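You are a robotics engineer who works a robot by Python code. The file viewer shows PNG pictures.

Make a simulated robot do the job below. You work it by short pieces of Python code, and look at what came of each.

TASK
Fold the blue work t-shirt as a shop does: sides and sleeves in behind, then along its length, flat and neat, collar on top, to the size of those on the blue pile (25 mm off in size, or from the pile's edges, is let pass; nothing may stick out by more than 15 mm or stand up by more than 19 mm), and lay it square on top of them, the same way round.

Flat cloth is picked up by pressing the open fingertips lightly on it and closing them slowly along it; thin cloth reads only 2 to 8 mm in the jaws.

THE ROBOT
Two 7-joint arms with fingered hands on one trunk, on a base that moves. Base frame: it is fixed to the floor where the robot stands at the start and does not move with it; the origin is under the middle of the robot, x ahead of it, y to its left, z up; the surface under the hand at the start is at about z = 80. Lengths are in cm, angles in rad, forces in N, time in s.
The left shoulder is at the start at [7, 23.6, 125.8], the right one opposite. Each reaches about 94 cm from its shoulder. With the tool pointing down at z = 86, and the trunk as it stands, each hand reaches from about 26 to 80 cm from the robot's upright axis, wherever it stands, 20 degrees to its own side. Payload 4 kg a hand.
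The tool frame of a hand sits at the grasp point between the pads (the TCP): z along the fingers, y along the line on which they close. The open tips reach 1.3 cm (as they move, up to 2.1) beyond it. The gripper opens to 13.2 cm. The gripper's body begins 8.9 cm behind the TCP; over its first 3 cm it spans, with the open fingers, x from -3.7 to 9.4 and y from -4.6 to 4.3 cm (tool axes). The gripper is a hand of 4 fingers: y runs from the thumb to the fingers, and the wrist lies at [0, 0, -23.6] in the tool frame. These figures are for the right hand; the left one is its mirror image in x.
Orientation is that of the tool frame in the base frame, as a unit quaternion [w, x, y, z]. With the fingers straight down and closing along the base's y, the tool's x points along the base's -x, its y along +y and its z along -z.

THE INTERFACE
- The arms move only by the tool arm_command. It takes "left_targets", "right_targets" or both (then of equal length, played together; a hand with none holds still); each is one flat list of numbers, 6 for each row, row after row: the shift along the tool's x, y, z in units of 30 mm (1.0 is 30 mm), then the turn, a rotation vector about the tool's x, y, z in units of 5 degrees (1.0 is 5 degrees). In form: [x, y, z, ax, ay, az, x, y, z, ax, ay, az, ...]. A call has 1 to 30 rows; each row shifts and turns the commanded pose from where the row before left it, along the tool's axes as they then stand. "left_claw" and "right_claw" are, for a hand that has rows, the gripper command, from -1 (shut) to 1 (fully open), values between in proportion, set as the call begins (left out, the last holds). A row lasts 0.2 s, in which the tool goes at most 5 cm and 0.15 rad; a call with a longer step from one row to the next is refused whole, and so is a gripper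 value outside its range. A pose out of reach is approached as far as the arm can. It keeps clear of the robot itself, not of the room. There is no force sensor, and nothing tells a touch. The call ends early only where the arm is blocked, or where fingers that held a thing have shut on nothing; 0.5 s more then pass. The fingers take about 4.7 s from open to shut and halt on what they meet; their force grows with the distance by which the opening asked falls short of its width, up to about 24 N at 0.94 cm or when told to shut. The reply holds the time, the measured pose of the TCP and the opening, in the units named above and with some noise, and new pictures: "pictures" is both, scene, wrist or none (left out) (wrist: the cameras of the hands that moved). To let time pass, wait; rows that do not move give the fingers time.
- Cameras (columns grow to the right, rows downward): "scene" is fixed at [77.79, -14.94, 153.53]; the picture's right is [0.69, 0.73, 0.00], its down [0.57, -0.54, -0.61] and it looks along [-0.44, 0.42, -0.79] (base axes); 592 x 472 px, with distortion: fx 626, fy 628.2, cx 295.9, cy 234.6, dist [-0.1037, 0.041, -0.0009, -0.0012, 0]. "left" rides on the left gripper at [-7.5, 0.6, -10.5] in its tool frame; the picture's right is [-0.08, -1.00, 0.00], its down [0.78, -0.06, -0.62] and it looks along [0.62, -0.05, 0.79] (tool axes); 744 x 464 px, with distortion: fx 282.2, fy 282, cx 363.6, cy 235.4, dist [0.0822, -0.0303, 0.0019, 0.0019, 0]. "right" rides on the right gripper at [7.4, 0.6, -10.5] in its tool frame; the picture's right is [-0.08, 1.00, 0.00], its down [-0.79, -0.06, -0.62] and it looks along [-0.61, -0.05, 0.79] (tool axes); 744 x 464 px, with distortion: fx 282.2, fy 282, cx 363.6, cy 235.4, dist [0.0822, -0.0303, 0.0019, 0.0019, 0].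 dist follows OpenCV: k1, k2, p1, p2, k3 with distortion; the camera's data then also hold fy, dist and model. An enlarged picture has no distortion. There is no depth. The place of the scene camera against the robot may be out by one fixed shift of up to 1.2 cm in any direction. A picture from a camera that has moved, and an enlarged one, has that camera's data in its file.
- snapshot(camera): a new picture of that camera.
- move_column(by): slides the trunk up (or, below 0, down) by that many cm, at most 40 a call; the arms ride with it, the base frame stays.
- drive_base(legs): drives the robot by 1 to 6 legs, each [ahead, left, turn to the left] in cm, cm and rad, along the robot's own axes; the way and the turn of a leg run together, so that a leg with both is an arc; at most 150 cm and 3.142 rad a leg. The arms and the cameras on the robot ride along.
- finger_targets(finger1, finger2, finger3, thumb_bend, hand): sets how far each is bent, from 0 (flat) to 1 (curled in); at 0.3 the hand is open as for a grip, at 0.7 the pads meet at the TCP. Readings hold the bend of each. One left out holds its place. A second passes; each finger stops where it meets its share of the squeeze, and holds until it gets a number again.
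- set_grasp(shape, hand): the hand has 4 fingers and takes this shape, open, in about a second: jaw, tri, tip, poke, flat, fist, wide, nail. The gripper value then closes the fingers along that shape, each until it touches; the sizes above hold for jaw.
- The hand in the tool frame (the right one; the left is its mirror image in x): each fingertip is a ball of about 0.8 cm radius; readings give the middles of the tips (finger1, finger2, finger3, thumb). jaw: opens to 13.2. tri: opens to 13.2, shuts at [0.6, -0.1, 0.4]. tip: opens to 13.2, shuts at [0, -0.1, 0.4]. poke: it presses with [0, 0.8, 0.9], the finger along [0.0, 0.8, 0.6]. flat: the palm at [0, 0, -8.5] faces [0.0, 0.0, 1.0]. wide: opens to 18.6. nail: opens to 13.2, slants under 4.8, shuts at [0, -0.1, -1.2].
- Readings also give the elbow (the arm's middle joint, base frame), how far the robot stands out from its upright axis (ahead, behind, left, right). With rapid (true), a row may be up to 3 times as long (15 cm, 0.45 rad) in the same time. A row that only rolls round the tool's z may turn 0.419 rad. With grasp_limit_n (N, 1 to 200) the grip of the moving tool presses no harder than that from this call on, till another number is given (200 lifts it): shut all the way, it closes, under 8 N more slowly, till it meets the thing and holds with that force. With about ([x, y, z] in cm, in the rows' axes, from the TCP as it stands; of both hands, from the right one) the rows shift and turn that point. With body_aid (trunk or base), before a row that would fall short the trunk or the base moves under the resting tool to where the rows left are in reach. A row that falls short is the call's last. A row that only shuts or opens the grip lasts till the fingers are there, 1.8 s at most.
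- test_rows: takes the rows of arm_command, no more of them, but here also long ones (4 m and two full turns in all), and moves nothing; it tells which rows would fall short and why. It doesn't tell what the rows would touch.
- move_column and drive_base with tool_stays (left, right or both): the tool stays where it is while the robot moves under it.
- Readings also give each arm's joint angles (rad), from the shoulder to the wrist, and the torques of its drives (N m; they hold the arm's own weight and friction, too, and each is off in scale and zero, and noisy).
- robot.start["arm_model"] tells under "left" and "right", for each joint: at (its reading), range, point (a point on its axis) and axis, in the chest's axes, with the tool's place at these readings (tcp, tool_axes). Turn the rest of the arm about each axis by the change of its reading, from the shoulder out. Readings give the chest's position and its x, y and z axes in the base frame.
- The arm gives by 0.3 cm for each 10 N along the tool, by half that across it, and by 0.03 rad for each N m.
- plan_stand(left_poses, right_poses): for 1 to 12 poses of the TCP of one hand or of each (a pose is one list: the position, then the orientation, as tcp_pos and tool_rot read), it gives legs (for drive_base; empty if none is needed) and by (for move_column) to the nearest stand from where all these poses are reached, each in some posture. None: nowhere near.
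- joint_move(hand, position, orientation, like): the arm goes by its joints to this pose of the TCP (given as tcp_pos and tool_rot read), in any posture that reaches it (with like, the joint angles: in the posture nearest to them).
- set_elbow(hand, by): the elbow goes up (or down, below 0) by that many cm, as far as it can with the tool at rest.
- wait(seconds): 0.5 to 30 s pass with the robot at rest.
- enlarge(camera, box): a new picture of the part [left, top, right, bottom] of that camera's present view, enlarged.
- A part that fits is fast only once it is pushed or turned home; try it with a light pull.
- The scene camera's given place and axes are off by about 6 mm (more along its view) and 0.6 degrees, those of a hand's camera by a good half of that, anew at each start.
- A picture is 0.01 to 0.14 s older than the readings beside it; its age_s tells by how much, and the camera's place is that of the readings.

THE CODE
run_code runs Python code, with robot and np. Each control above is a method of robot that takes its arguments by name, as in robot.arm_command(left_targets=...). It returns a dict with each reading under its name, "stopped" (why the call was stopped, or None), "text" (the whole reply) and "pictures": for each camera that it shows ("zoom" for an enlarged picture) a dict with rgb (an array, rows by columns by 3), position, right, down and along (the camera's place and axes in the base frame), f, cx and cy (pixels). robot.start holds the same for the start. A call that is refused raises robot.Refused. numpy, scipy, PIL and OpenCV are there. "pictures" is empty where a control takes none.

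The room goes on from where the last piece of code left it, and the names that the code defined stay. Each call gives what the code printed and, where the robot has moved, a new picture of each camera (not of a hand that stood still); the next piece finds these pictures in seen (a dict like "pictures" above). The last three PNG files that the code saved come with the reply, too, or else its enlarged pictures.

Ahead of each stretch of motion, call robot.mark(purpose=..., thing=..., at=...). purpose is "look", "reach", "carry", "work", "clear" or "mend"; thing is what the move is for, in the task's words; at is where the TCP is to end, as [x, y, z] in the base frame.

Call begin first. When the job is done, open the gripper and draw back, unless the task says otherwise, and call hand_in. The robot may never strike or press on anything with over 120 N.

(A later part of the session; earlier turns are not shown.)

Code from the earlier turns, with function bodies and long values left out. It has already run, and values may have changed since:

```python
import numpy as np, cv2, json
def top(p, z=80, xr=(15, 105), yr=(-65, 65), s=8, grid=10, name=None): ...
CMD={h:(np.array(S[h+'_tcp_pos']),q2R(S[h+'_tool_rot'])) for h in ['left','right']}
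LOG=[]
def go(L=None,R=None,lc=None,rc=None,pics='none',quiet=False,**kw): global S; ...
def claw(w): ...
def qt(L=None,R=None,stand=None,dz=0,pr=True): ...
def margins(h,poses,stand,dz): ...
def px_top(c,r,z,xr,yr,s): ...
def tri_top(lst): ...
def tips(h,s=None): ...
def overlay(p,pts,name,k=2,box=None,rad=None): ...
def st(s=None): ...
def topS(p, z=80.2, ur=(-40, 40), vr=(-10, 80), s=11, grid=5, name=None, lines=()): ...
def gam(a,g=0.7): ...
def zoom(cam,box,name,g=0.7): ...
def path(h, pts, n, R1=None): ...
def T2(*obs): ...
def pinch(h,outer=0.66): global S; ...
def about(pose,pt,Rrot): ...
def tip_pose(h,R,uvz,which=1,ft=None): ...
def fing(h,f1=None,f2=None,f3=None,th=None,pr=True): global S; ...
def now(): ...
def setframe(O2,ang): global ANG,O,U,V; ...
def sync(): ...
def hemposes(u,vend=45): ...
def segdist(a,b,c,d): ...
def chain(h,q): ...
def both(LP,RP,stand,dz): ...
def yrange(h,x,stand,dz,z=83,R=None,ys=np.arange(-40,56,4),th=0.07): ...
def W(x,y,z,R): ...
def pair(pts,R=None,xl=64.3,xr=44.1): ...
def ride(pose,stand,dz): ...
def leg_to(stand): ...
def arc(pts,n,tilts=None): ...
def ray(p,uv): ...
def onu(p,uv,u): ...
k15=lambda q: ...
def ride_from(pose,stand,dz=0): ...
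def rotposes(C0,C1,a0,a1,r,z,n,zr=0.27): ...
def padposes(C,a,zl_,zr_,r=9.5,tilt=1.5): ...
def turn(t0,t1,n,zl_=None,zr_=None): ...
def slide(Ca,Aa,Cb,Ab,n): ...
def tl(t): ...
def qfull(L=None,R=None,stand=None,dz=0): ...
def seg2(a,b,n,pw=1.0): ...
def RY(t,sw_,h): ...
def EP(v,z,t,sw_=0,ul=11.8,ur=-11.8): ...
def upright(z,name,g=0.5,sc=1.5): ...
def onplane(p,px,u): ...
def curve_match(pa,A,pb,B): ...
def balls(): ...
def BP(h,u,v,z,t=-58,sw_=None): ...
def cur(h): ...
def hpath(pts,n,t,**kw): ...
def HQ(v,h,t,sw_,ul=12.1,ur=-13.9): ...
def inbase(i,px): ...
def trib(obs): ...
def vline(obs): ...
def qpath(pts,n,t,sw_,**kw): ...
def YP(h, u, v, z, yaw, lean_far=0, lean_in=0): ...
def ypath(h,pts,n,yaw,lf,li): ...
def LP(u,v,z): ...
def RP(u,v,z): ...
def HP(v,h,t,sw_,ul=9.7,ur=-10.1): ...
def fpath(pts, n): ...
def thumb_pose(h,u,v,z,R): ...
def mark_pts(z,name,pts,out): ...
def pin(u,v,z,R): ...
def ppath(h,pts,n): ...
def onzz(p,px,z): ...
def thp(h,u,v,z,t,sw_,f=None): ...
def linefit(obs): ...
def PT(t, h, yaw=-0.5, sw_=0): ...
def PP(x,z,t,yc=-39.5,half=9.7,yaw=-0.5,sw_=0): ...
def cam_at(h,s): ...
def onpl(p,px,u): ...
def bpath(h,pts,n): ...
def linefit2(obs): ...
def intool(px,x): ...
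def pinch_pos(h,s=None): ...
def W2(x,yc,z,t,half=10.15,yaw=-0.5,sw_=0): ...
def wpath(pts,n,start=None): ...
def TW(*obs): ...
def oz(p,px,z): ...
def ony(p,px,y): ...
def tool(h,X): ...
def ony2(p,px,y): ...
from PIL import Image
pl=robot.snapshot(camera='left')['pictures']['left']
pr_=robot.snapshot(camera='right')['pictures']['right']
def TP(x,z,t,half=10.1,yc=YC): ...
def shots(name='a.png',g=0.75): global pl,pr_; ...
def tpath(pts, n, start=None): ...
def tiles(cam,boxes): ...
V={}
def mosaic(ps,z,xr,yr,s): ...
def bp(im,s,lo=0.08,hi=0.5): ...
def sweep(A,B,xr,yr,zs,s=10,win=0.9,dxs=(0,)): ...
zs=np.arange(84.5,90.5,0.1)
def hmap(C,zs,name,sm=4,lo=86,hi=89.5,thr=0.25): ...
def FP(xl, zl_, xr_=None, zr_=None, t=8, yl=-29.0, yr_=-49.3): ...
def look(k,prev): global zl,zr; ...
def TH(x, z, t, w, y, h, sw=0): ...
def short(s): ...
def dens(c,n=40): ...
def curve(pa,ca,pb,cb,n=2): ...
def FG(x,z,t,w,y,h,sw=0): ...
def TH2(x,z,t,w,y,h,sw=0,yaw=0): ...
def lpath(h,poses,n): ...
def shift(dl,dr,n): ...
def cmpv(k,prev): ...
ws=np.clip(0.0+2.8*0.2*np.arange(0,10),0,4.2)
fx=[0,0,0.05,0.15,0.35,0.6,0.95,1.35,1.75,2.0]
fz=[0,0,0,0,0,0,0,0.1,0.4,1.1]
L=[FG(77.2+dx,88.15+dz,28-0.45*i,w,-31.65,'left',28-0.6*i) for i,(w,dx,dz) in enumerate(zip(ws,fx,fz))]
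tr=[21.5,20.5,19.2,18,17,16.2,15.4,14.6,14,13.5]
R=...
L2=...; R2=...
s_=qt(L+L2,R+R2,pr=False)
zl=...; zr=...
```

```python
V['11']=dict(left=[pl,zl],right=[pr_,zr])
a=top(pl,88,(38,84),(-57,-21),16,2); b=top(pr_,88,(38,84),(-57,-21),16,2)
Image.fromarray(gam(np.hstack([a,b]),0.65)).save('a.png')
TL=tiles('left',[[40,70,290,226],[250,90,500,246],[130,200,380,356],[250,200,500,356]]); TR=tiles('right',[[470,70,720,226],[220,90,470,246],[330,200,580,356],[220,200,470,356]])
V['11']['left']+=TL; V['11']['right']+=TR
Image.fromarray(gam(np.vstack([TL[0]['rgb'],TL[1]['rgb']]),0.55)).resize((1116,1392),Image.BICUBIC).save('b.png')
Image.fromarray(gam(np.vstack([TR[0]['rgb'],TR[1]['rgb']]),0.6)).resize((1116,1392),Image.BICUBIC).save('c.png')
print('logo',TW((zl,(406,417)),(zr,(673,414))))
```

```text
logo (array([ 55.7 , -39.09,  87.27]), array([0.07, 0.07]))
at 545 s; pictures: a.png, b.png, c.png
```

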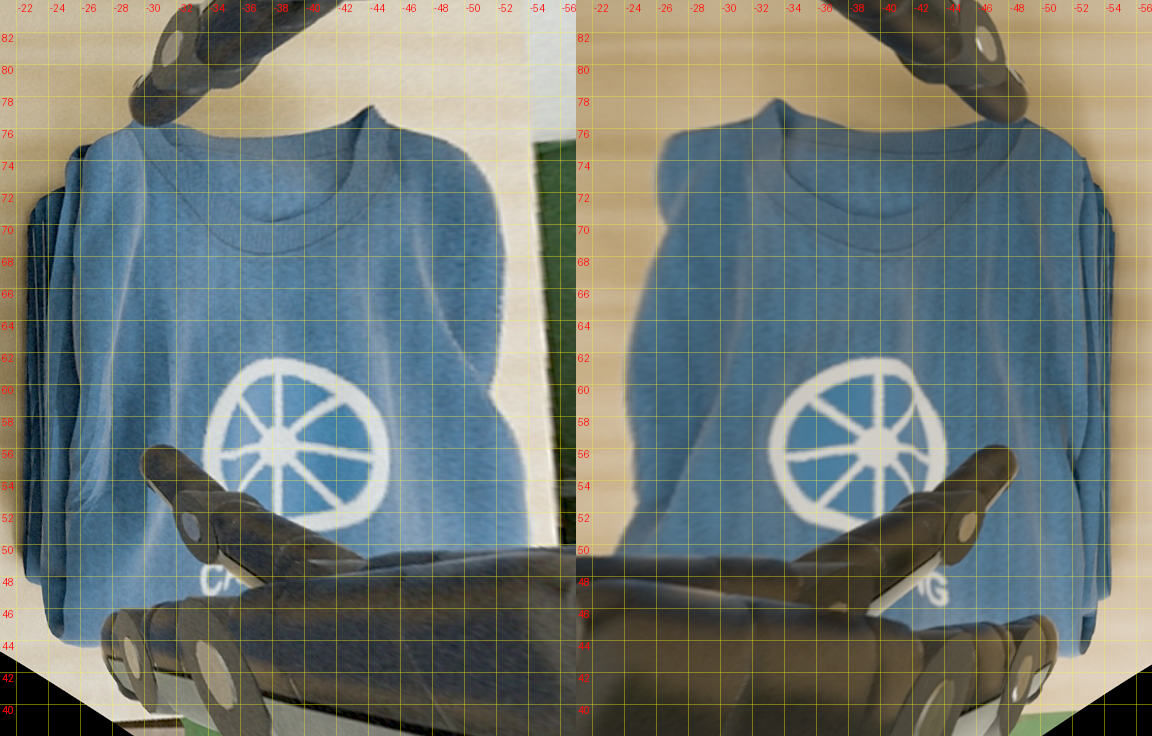

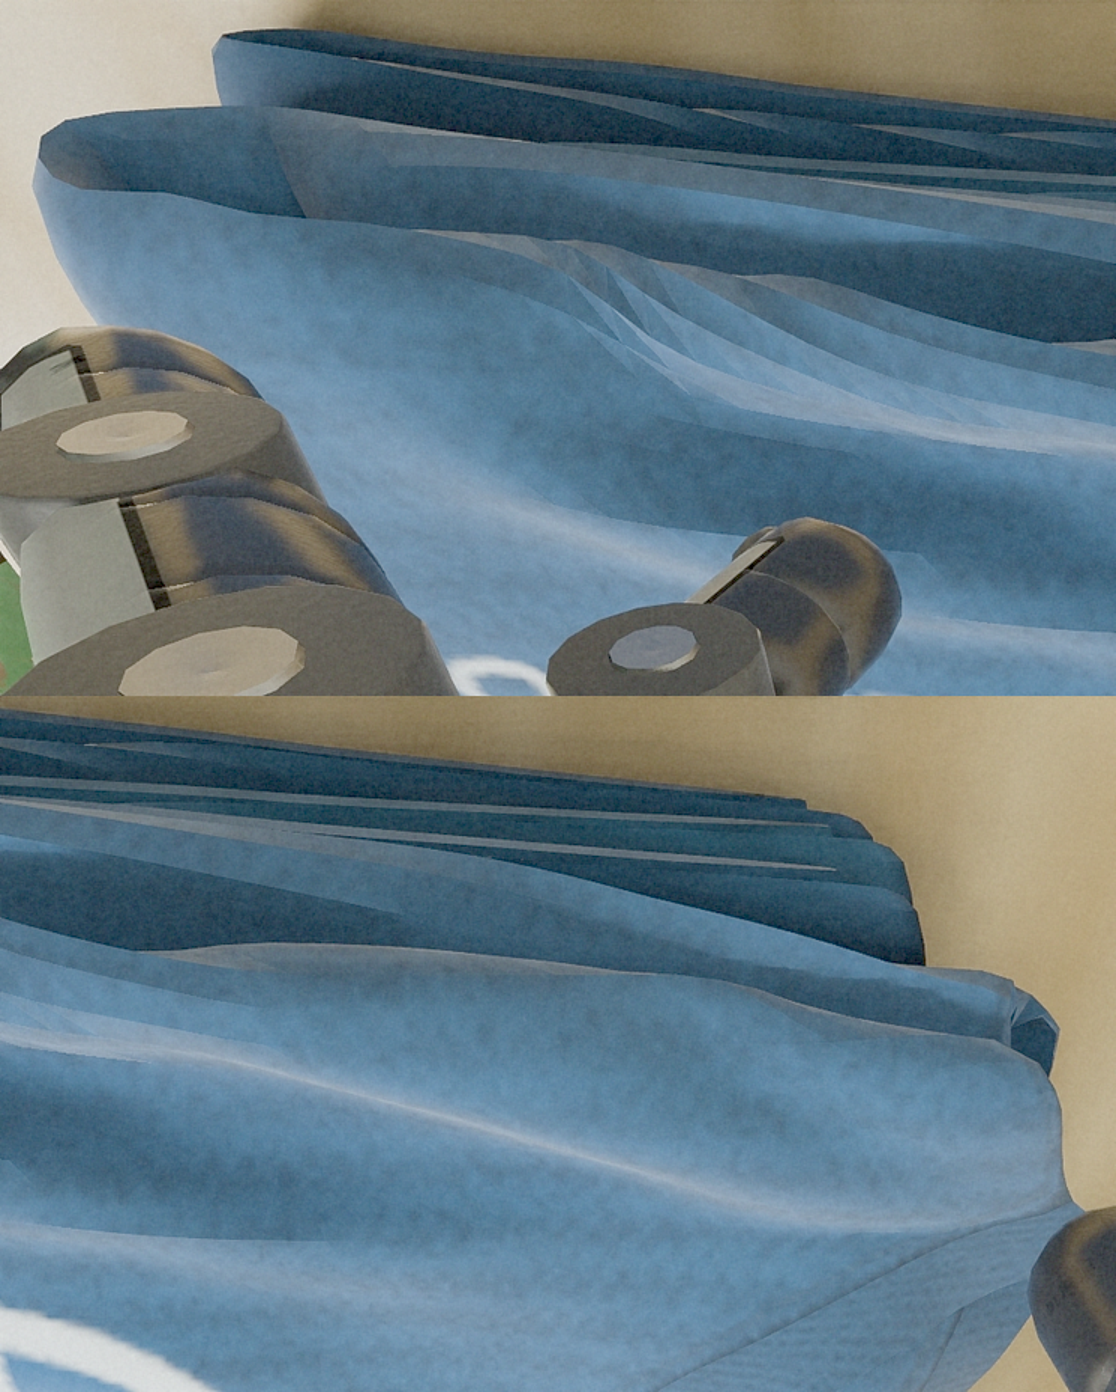

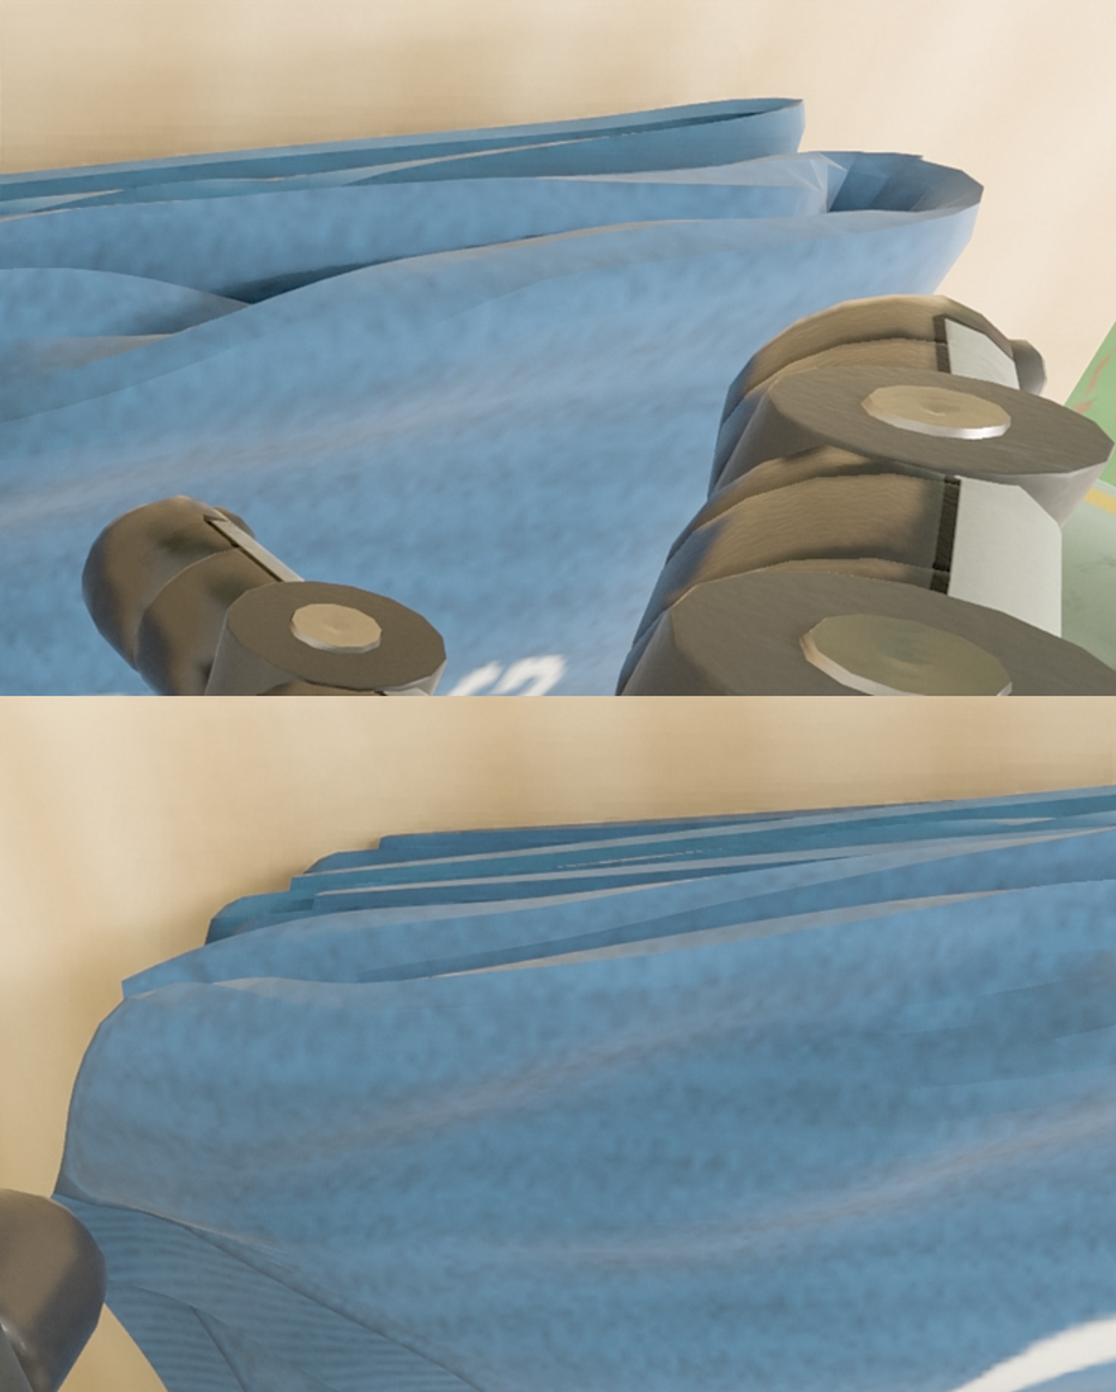

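```python
xr=(42,80); yr=(-55,-23)
C3=sweep([pl,zl]+TL,[pr_,zr]+TR,xr,yr,zs,dxs=(-2,-1,0,1,2,3,4))
print(C3.max(0).mean((1,2)).round(3))
Z3,q3=hmap(C3[:,2:6].max(1),zs,'a.png',thr=0.25,lo=85.5,hi=89.5)
print('R tip',[oz(zl,(809,526),z) for z in (85,86,87)],'L tip',[oz(zr,(261,530),z) for z in (85,86,87)])
# far silhouettes of the top half against near outlines
print('R notch',TW((zl,(490,577)),(zr,(735,172))),TW((zl,(490,577)),(zr,(770,158))))
for x in (44,47,50,53,56,59,62,65,68,71,74):
    pass
```

```text
[0.25 0.26 0.27 0.27 0.26 0.25 0.24]
R tip [[79.15, -48.07, 85.0], [78.57, -46.77, 86.0], [78.0, -45.46, 87.0]] L tip [[79.56, -29.58, 85.0], [78.97, -30.9, 86.0], [78.39, -32.23, 87.0]]
R notch (array([ 57.79, -52.13,  88.61]), array([1.72, 1.72])) (array([ 57.33, -52.56,  88.69]), array([2.21, 2.21]))
at 545 s; pictures: a.png
```

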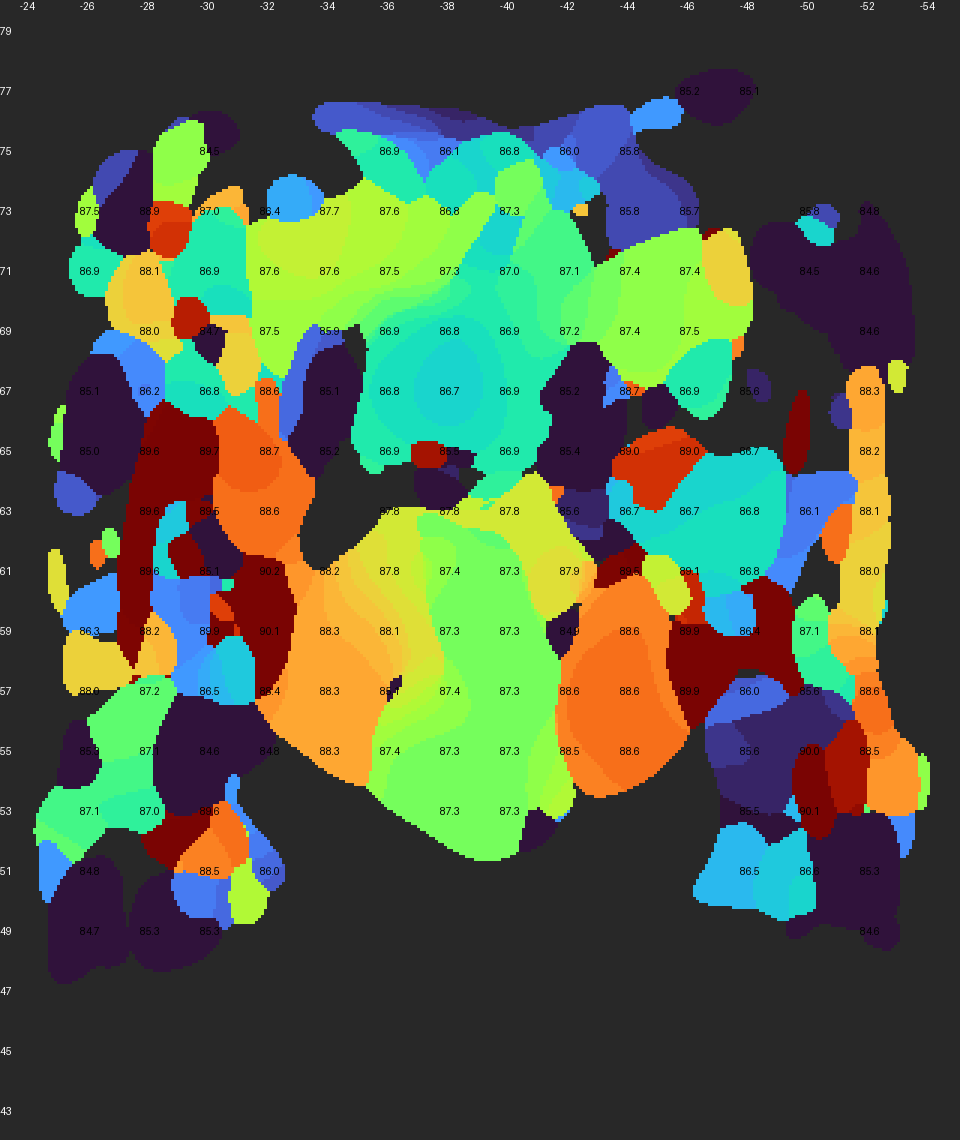

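```python
def HP(x,z,yl,yr_,t=0,xr_=None,zr_=None,sw=0):
    # TCP poses by the height of the tips' centres
    xr_=x if xr_ is None else xr_; zr_=z if zr_ is None else zr_
    return [(np.array([x,yl,z+0.45]),PT(t,'left',0,sw)),(np.array([xr_,yr_,zr_+0.45]),PT(t,'right',0,sw))]
L,R=tpath([HP(60.5,94,-27.3,-50.6),HP(59.5,91,-27.5,-50.4),HP(59.5,88.9,-27.3,-50.6)],11)
P=[HP(59.5,z,-27.3+d,-50.6-d) for z,d in [(88.65,0.15),(88.55,0.4),(88.5,0.7),(88.5,1.0),(88.5,1.25),(88.5,1.35)]]
L+=[p[0] for p in P]; R+=[p[1] for p in P]
s_=qt(L,R,pr=False); print(short(s_))
if 'every row' in s_:
    robot.mark(purpose='work',thing='blue work t-shirt: smooth the sides flat',at=[float(v) for v in R[-1][0]])
    go(L,R,lc=claw(7),rc=claw(7))
    st(); print(tips('left').round(1),tips('right').round(1))
    shots()
```

```text
every row is in reach
t 548.9 stopped None base [21.94, -24.01, -0.214] chest z 133.85
  left [ 59.47 -26.07  88.84] err [-0.03 -0.12 -0.11] rot err [-0.  -0.2 -0.3] w 7.0 bend [0.01, 0.49, 0.01, 0.49]
     q [1.618, 0.269, -2.105, 2.049, -1.08, -0.195, 0.354] tq [24.06, -0.64, 5.4, 2.07, -0.23, 0.11, 0.04] elb [68.58, -3.21, 133.91]
  right [ 59.48 -51.79  88.87] err [-0.02  0.16 -0.08] rot err [ 0.1 -0.1 -0.2] w 7.0 bend [0.02, 0.49, 0.01, 0.49]
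     q [1.621, 0.681, -2.11, 2.023, -1.089, -0.18, -0.49] tq [17.41, -1.64, 7.38, 2.01, -0.16, -0.03, 0.02] elb [47.79, -73.89, 133.7]
left cmd z 88.95 z 88.84 tips z [90.07 88.36 89.93 88.5 ] ft [10.32 -1.26  4.35  0.47 10.18 -1.12 -4.52  0.35] w 7.0 tq [24.06, -0.64, 5.4, 2.07, -0.23, 0.11, 0.04]
right cmd z 88.95 z 88.87 tips z [89.91 88.39 89.98 88.49] ft [10.17 -1.06  4.26  0.47 10.19 -1.12 -4.54  0.39] w 7.0 tq [17.41, -1.64, 7.38, 2.01, -0.16, -0.03, 0.02]
[[ 49.2 -23.7  90.1]
 [ 55.1 -26.1  88.4]
 [ 49.3 -28.4  89.9]
 [ 64.  -26.1  88.5]] [[ 49.3 -54.   89.9]
 [ 55.2 -51.8  88.4]
 [ 49.3 -49.4  90. ]
 [ 64.  -51.8  88.5]]
at 549 s; pictures: scene, right, left, a.png
```

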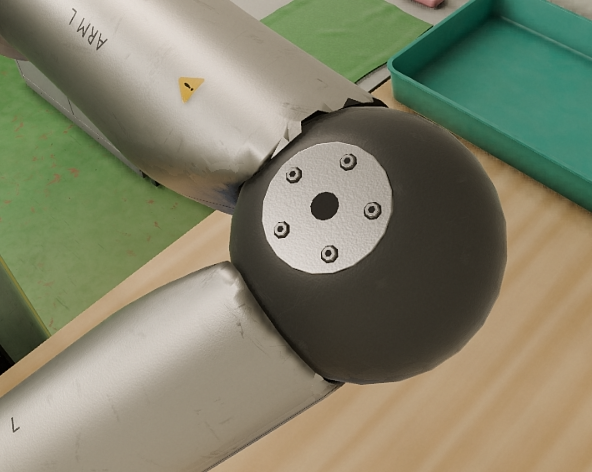

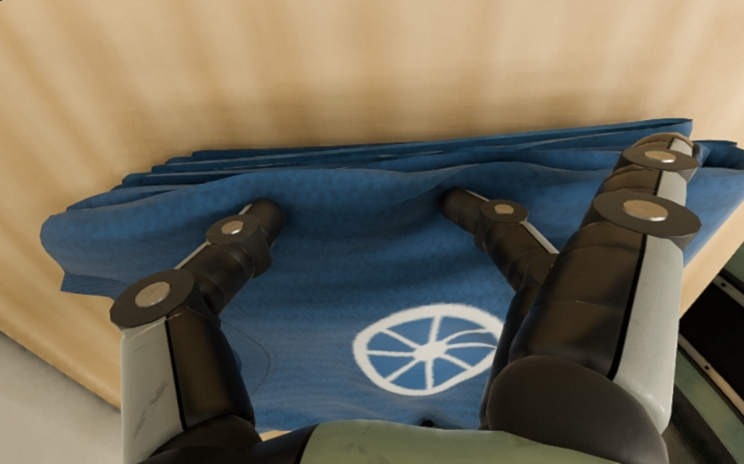

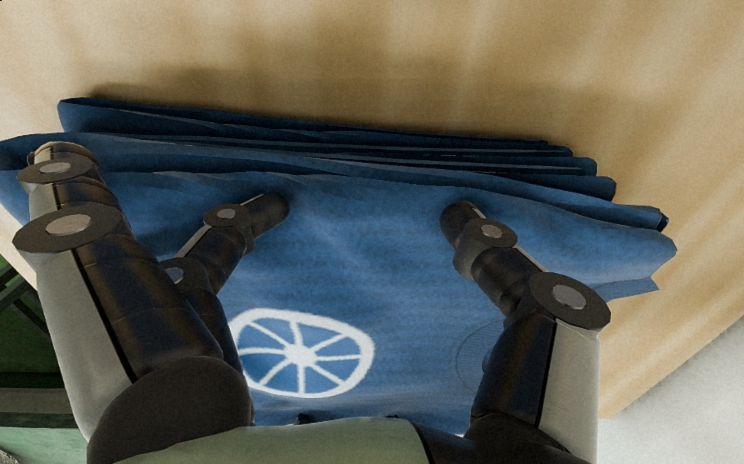

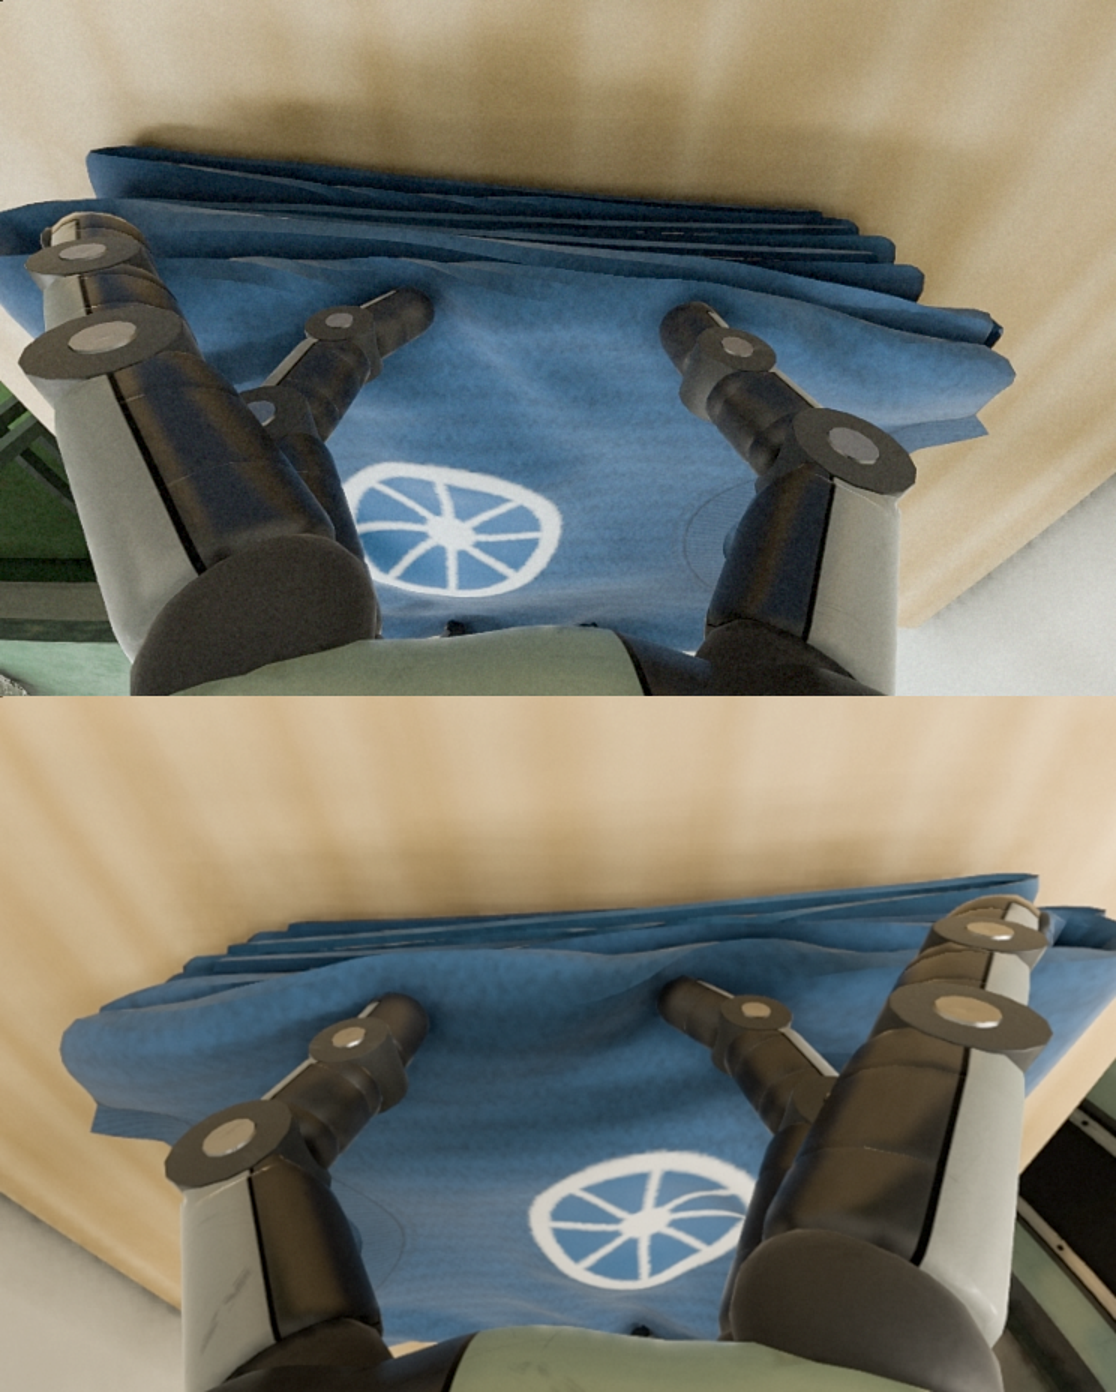

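```python
P=[HP(59.5,z,-25.95,-51.95) for z in (88.25,88.0,87.8,87.7)]
L=[p[0] for p in P]; R=[p[1] for p in P]
go(L,R,quiet=True); st()
shots()
```

```text
left cmd z 88.15 z 88.11 tips z [89.36 87.63 89.21 87.77] ft [10.32 -1.26  4.35  0.47 10.18 -1.12 -4.52  0.35] w 7.04 tq [22.89, -0.46, 4.62, 2.4, -0.38, 0.16, 0.0]
right cmd z 88.15 z 88.21 tips z [89.25 87.73 89.32 87.77] ft [10.17 -1.06  4.26  0.47 10.19 -1.12 -4.38  0.45] w 6.95 tq [15.71, -1.65, 6.41, 1.88, -0.11, -0.1, 0.02]
at 550 s; pictures: scene, right, left, a.png
```

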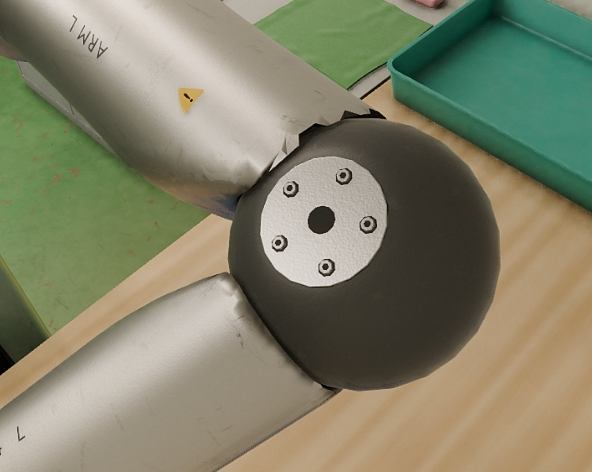

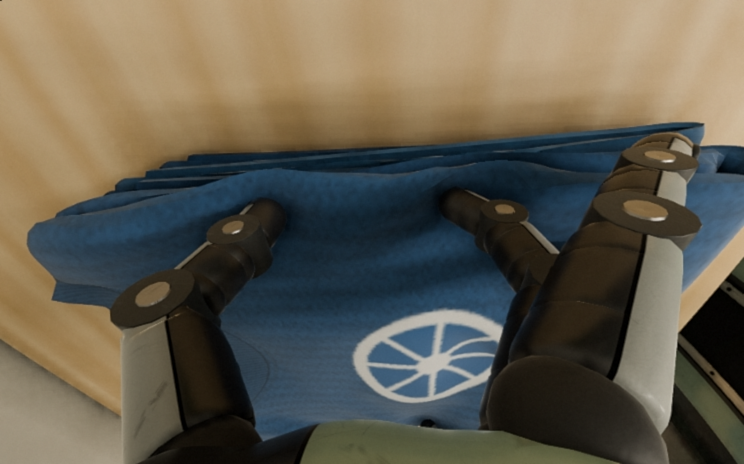

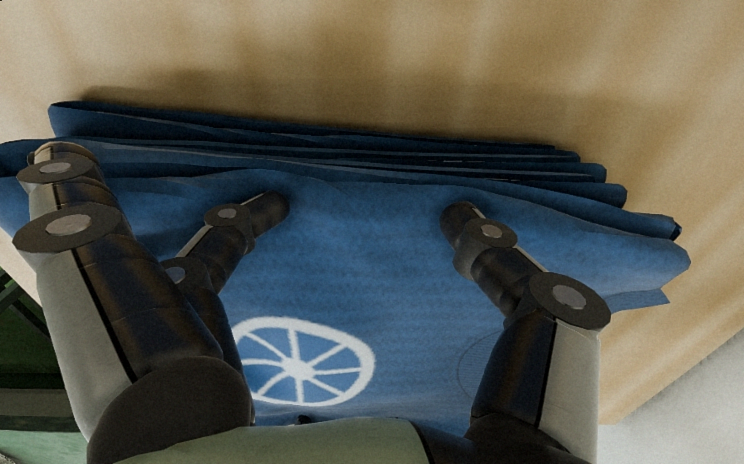

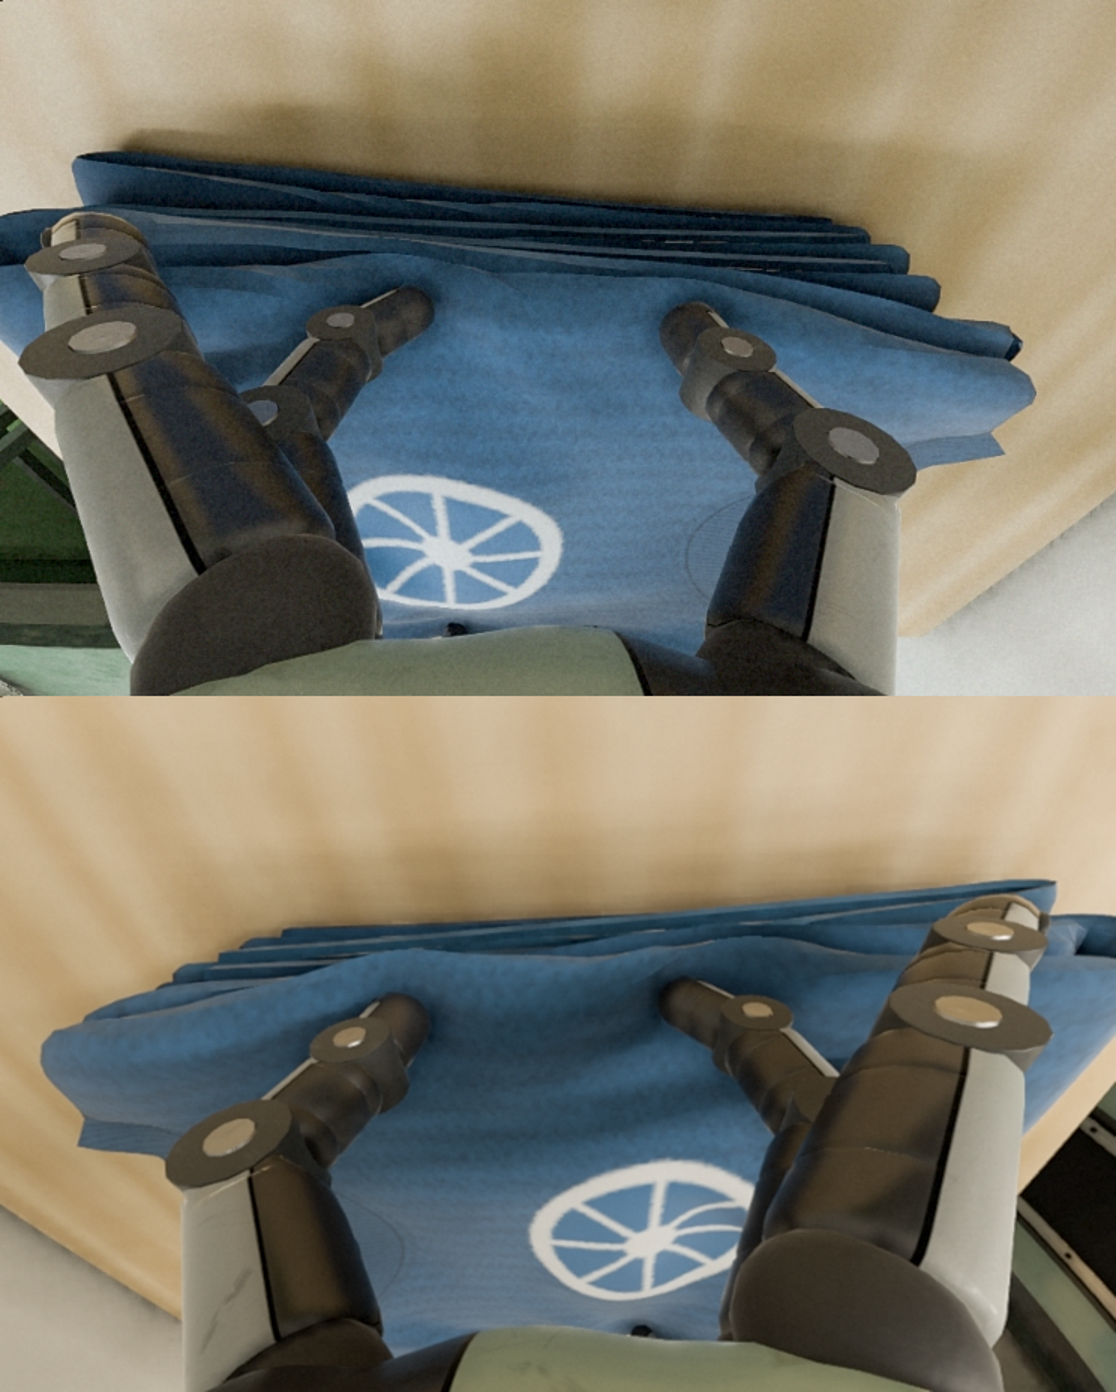

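```python
L,R=tpath([HP(59.5,90.2,-25.95,-51.95),HP(58,94,-25.5,-52.4),HP(53.5,96.5,-25,-53)],10)
s_=qt(L,R,pr=False); print(short(s_))
robot.mark(purpose='reach',thing='blue work t-shirt: fold end',at=[float(v) for v in R[-1][0]])
go(L,R,lc=claw(7),rc=claw(7),quiet=True)
for h in ['left','right']:
    S=robot.set_grasp(shape='jaw',hand=h); LOG.append(S)
print(S['left_fingertips'],S['right_fingertips'],S['time_s'])
def survey(k):
    global zl,zr
    zl=zoom('left',[215,90,535,370],'x1.png',0.6); zr=zoom('right',[215,100,535,380],'x2.png',0.65)
    shots('c.png')
    V[k]=dict(left=[pl,zl],right=[pr_,zr])
    a=top(pl,87.5,(38,82),(-57,-21),16,2); b=top(pr_,87.5,(38,82),(-57,-21),16,2)
    Image.fromarray(gam(np.hstack([a,b]),0.65)).save('a.png')
survey('12')
```

```text
every row is in reach
[[-2.31, 7.38, 0.47], [0.01, 7.44, 0.43], [2.26, 7.41, 0.49], [-0.01, -7.66, 0.38]] [[2.25, 7.46, 0.46], [-0.02, 7.19, 0.57], [-2.32, 7.68, 0.38], [-0.05, -7.41, 0.33]] 554.4
at 554 s; pictures: scene, right, left, x2.png, c.png, a.png
```

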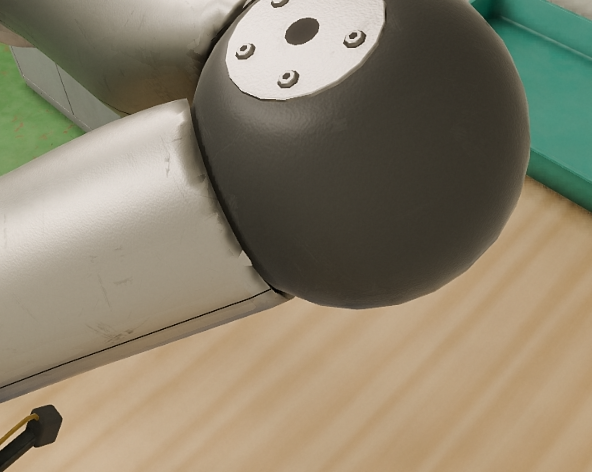

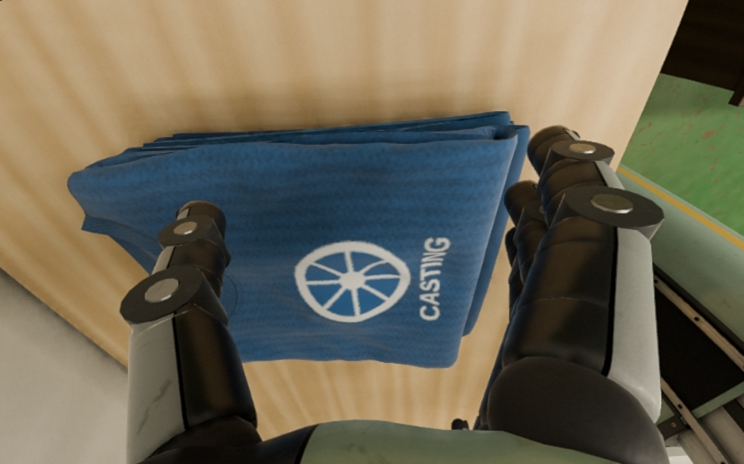

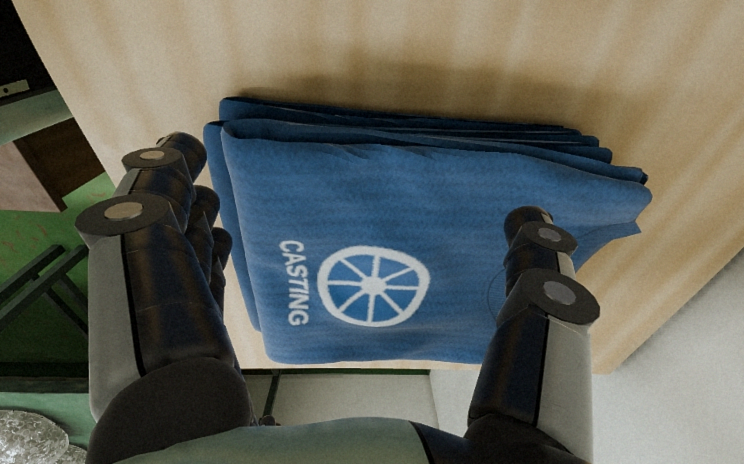

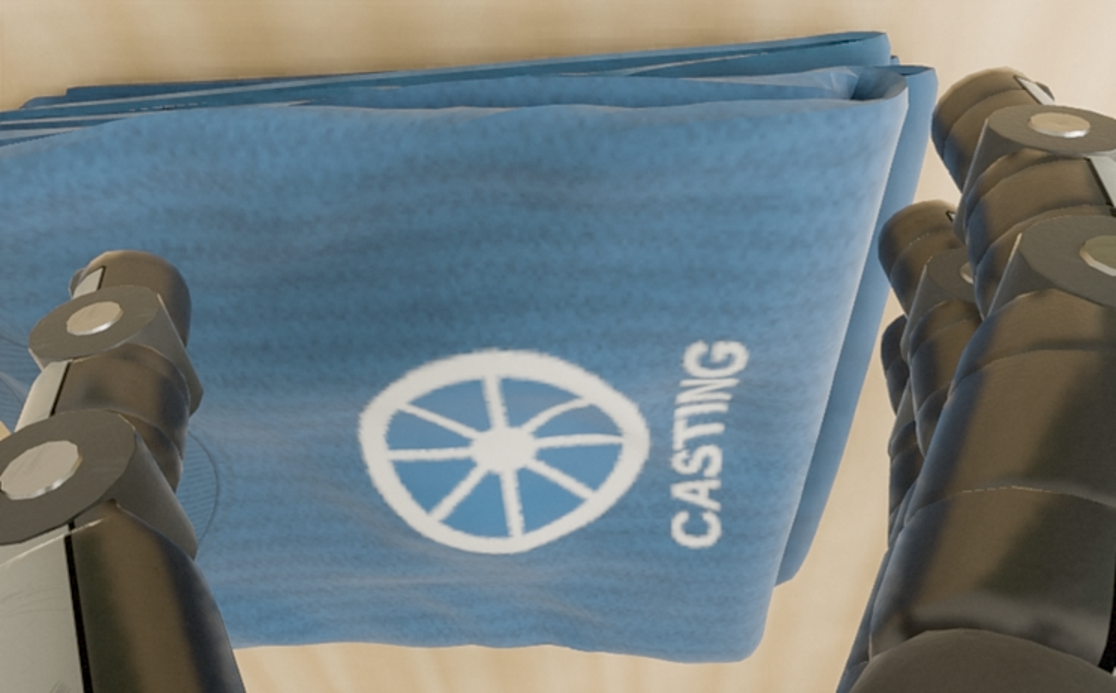

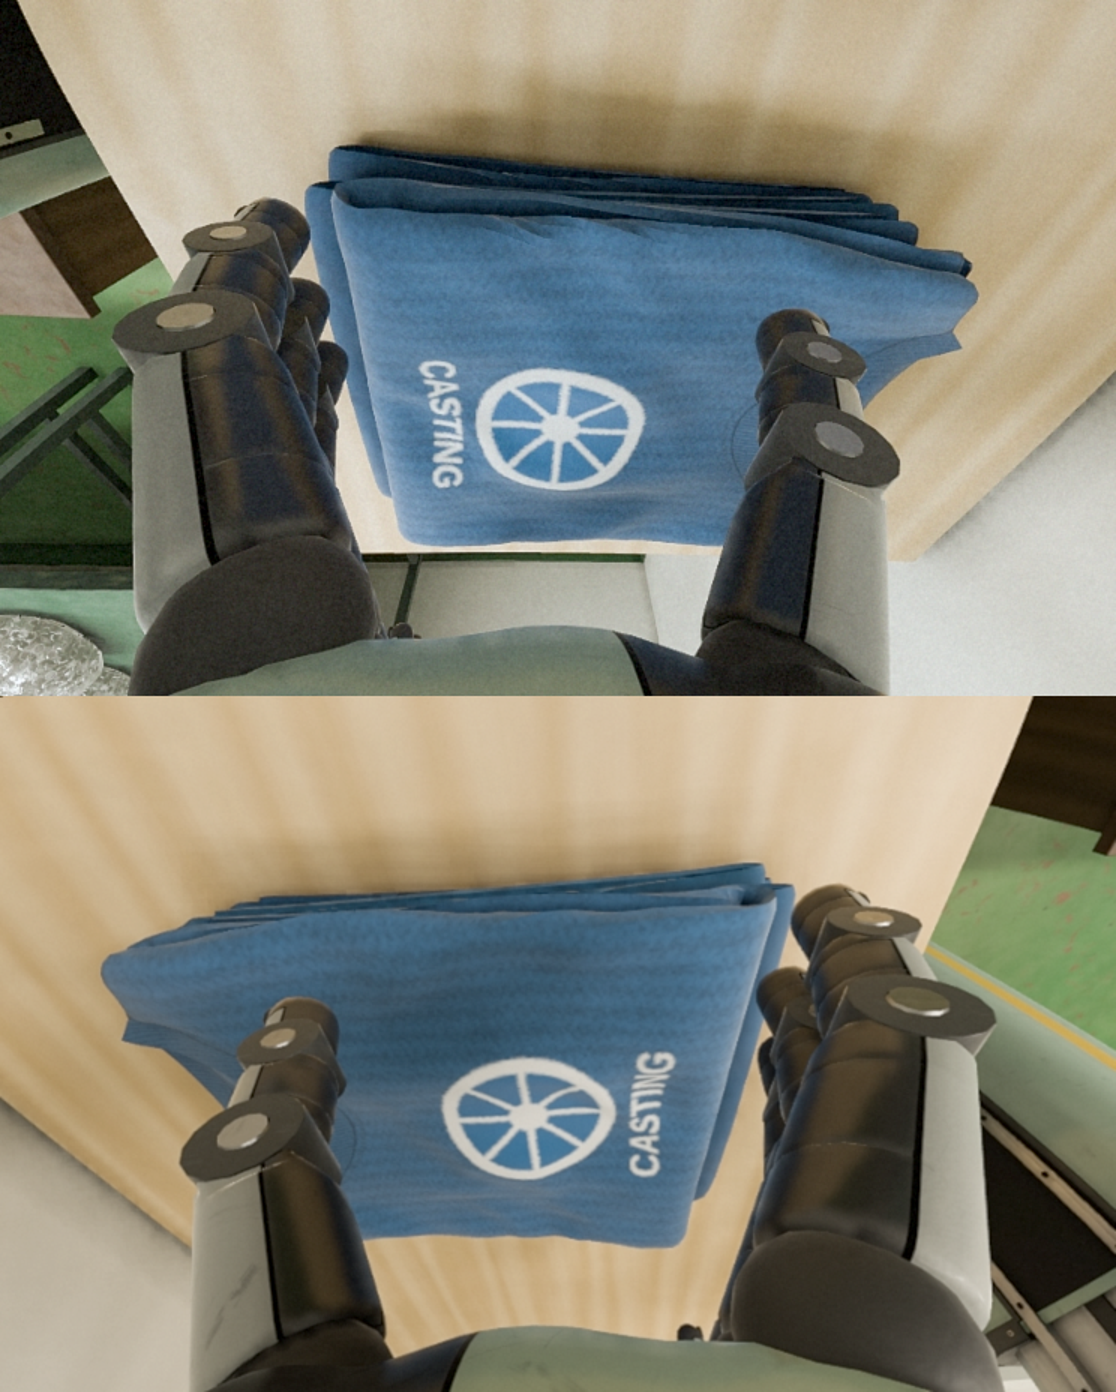

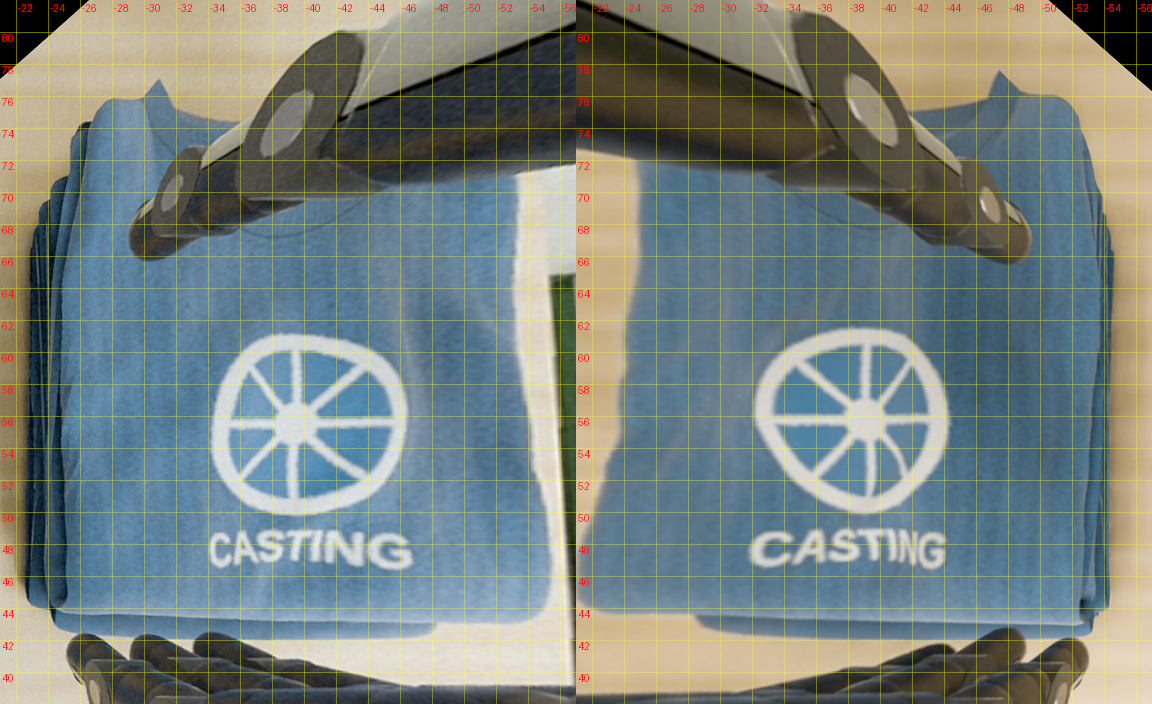

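```python
def FQ(x,z,zr_=None,xr_=None,yl=-29.2,yr_=-48.8,t=-10): return FP(x,z,xr_,zr_,t=t,yl=yl,yr_=yr_)
L,R=tpath([FQ(46.4,93,t=-7,yl=-28.4,yr_=-49.6),FQ(46.5,90.5),FQ(46.2,88.1)],11)
ex=FQ(43.5,87.6)
s_=qt(L+[ex[0]],R+[ex[1]],pr=False); print(short(s_))
if 'every row' in s_:
    robot.mark(purpose='work',thing='blue work t-shirt: press the fold end',at=[float(v) for v in R[-1][0]])
    go(L,R); st(); print(tips('left').round(1),tips('right').round(1))
    shots()
```

```text
every row is in reach
t 557.1 stopped None base [21.94, -24.01, -0.214] chest z 133.97
  left [ 53.32 -29.37  89.8 ] err [-0.08 -0.17 -0.08] rot err [ 0.2  0.1 -0.1] w 13.14 bend [0.3, 0.3, 0.3, 0.3]
     q [1.621, -0.031, -2.105, 2.166, -1.218, -0.372, 0.801] tq [21.44, 0.38, 4.67, 2.82, -0.33, 0.03, 0.01] elb [66.8, -13.38, 134.21]
  right [ 53.44 -48.7   89.76] err [ 0.04  0.1  -0.12] rot err [ 0.1  0.2 -0.1] w 13.16 bend [0.3, 0.3, 0.3, 0.29]
     q [1.573, 0.716, -2.129, 2.335, -1.098, -0.543, -0.264] tq [14.65, -1.54, 6.35, 3.98, 0.03, -0.12, 0.06] elb [46.9, -74.7, 132.4]
left cmd z 89.88 z 89.80 tips z [88.08 88.03 88.04 90.74] ft [ 7.38  0.47  7.44  0.5   7.41  0.49 -7.66  0.38] w 13.14 tq [21.44, 0.38, 4.67, 2.82, -0.33, 0.03, 0.01]
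right cmd z 89.88 z 89.76 tips z [87.97 87.94 88.05 90.67] ft [ 7.37  0.54  7.27  0.59  7.41  0.46 -7.62  0.39] w 13.16 tq [14.65, -1.54, 6.35, 3.98, 0.03, -0.12, 0.06]
[[ 46.1 -27.   88.1]
 [ 46.1 -29.3  88. ]
 [ 46.1 -31.6  88. ]
 [ 60.9 -29.4  90.7]] [[ 46.3 -51.   88. ]
 [ 46.4 -48.7  87.9]
 [ 46.2 -46.4  88. ]
 [ 61.  -48.7  90.7]]
at 557 s; pictures: scene, right, left, a.png
```

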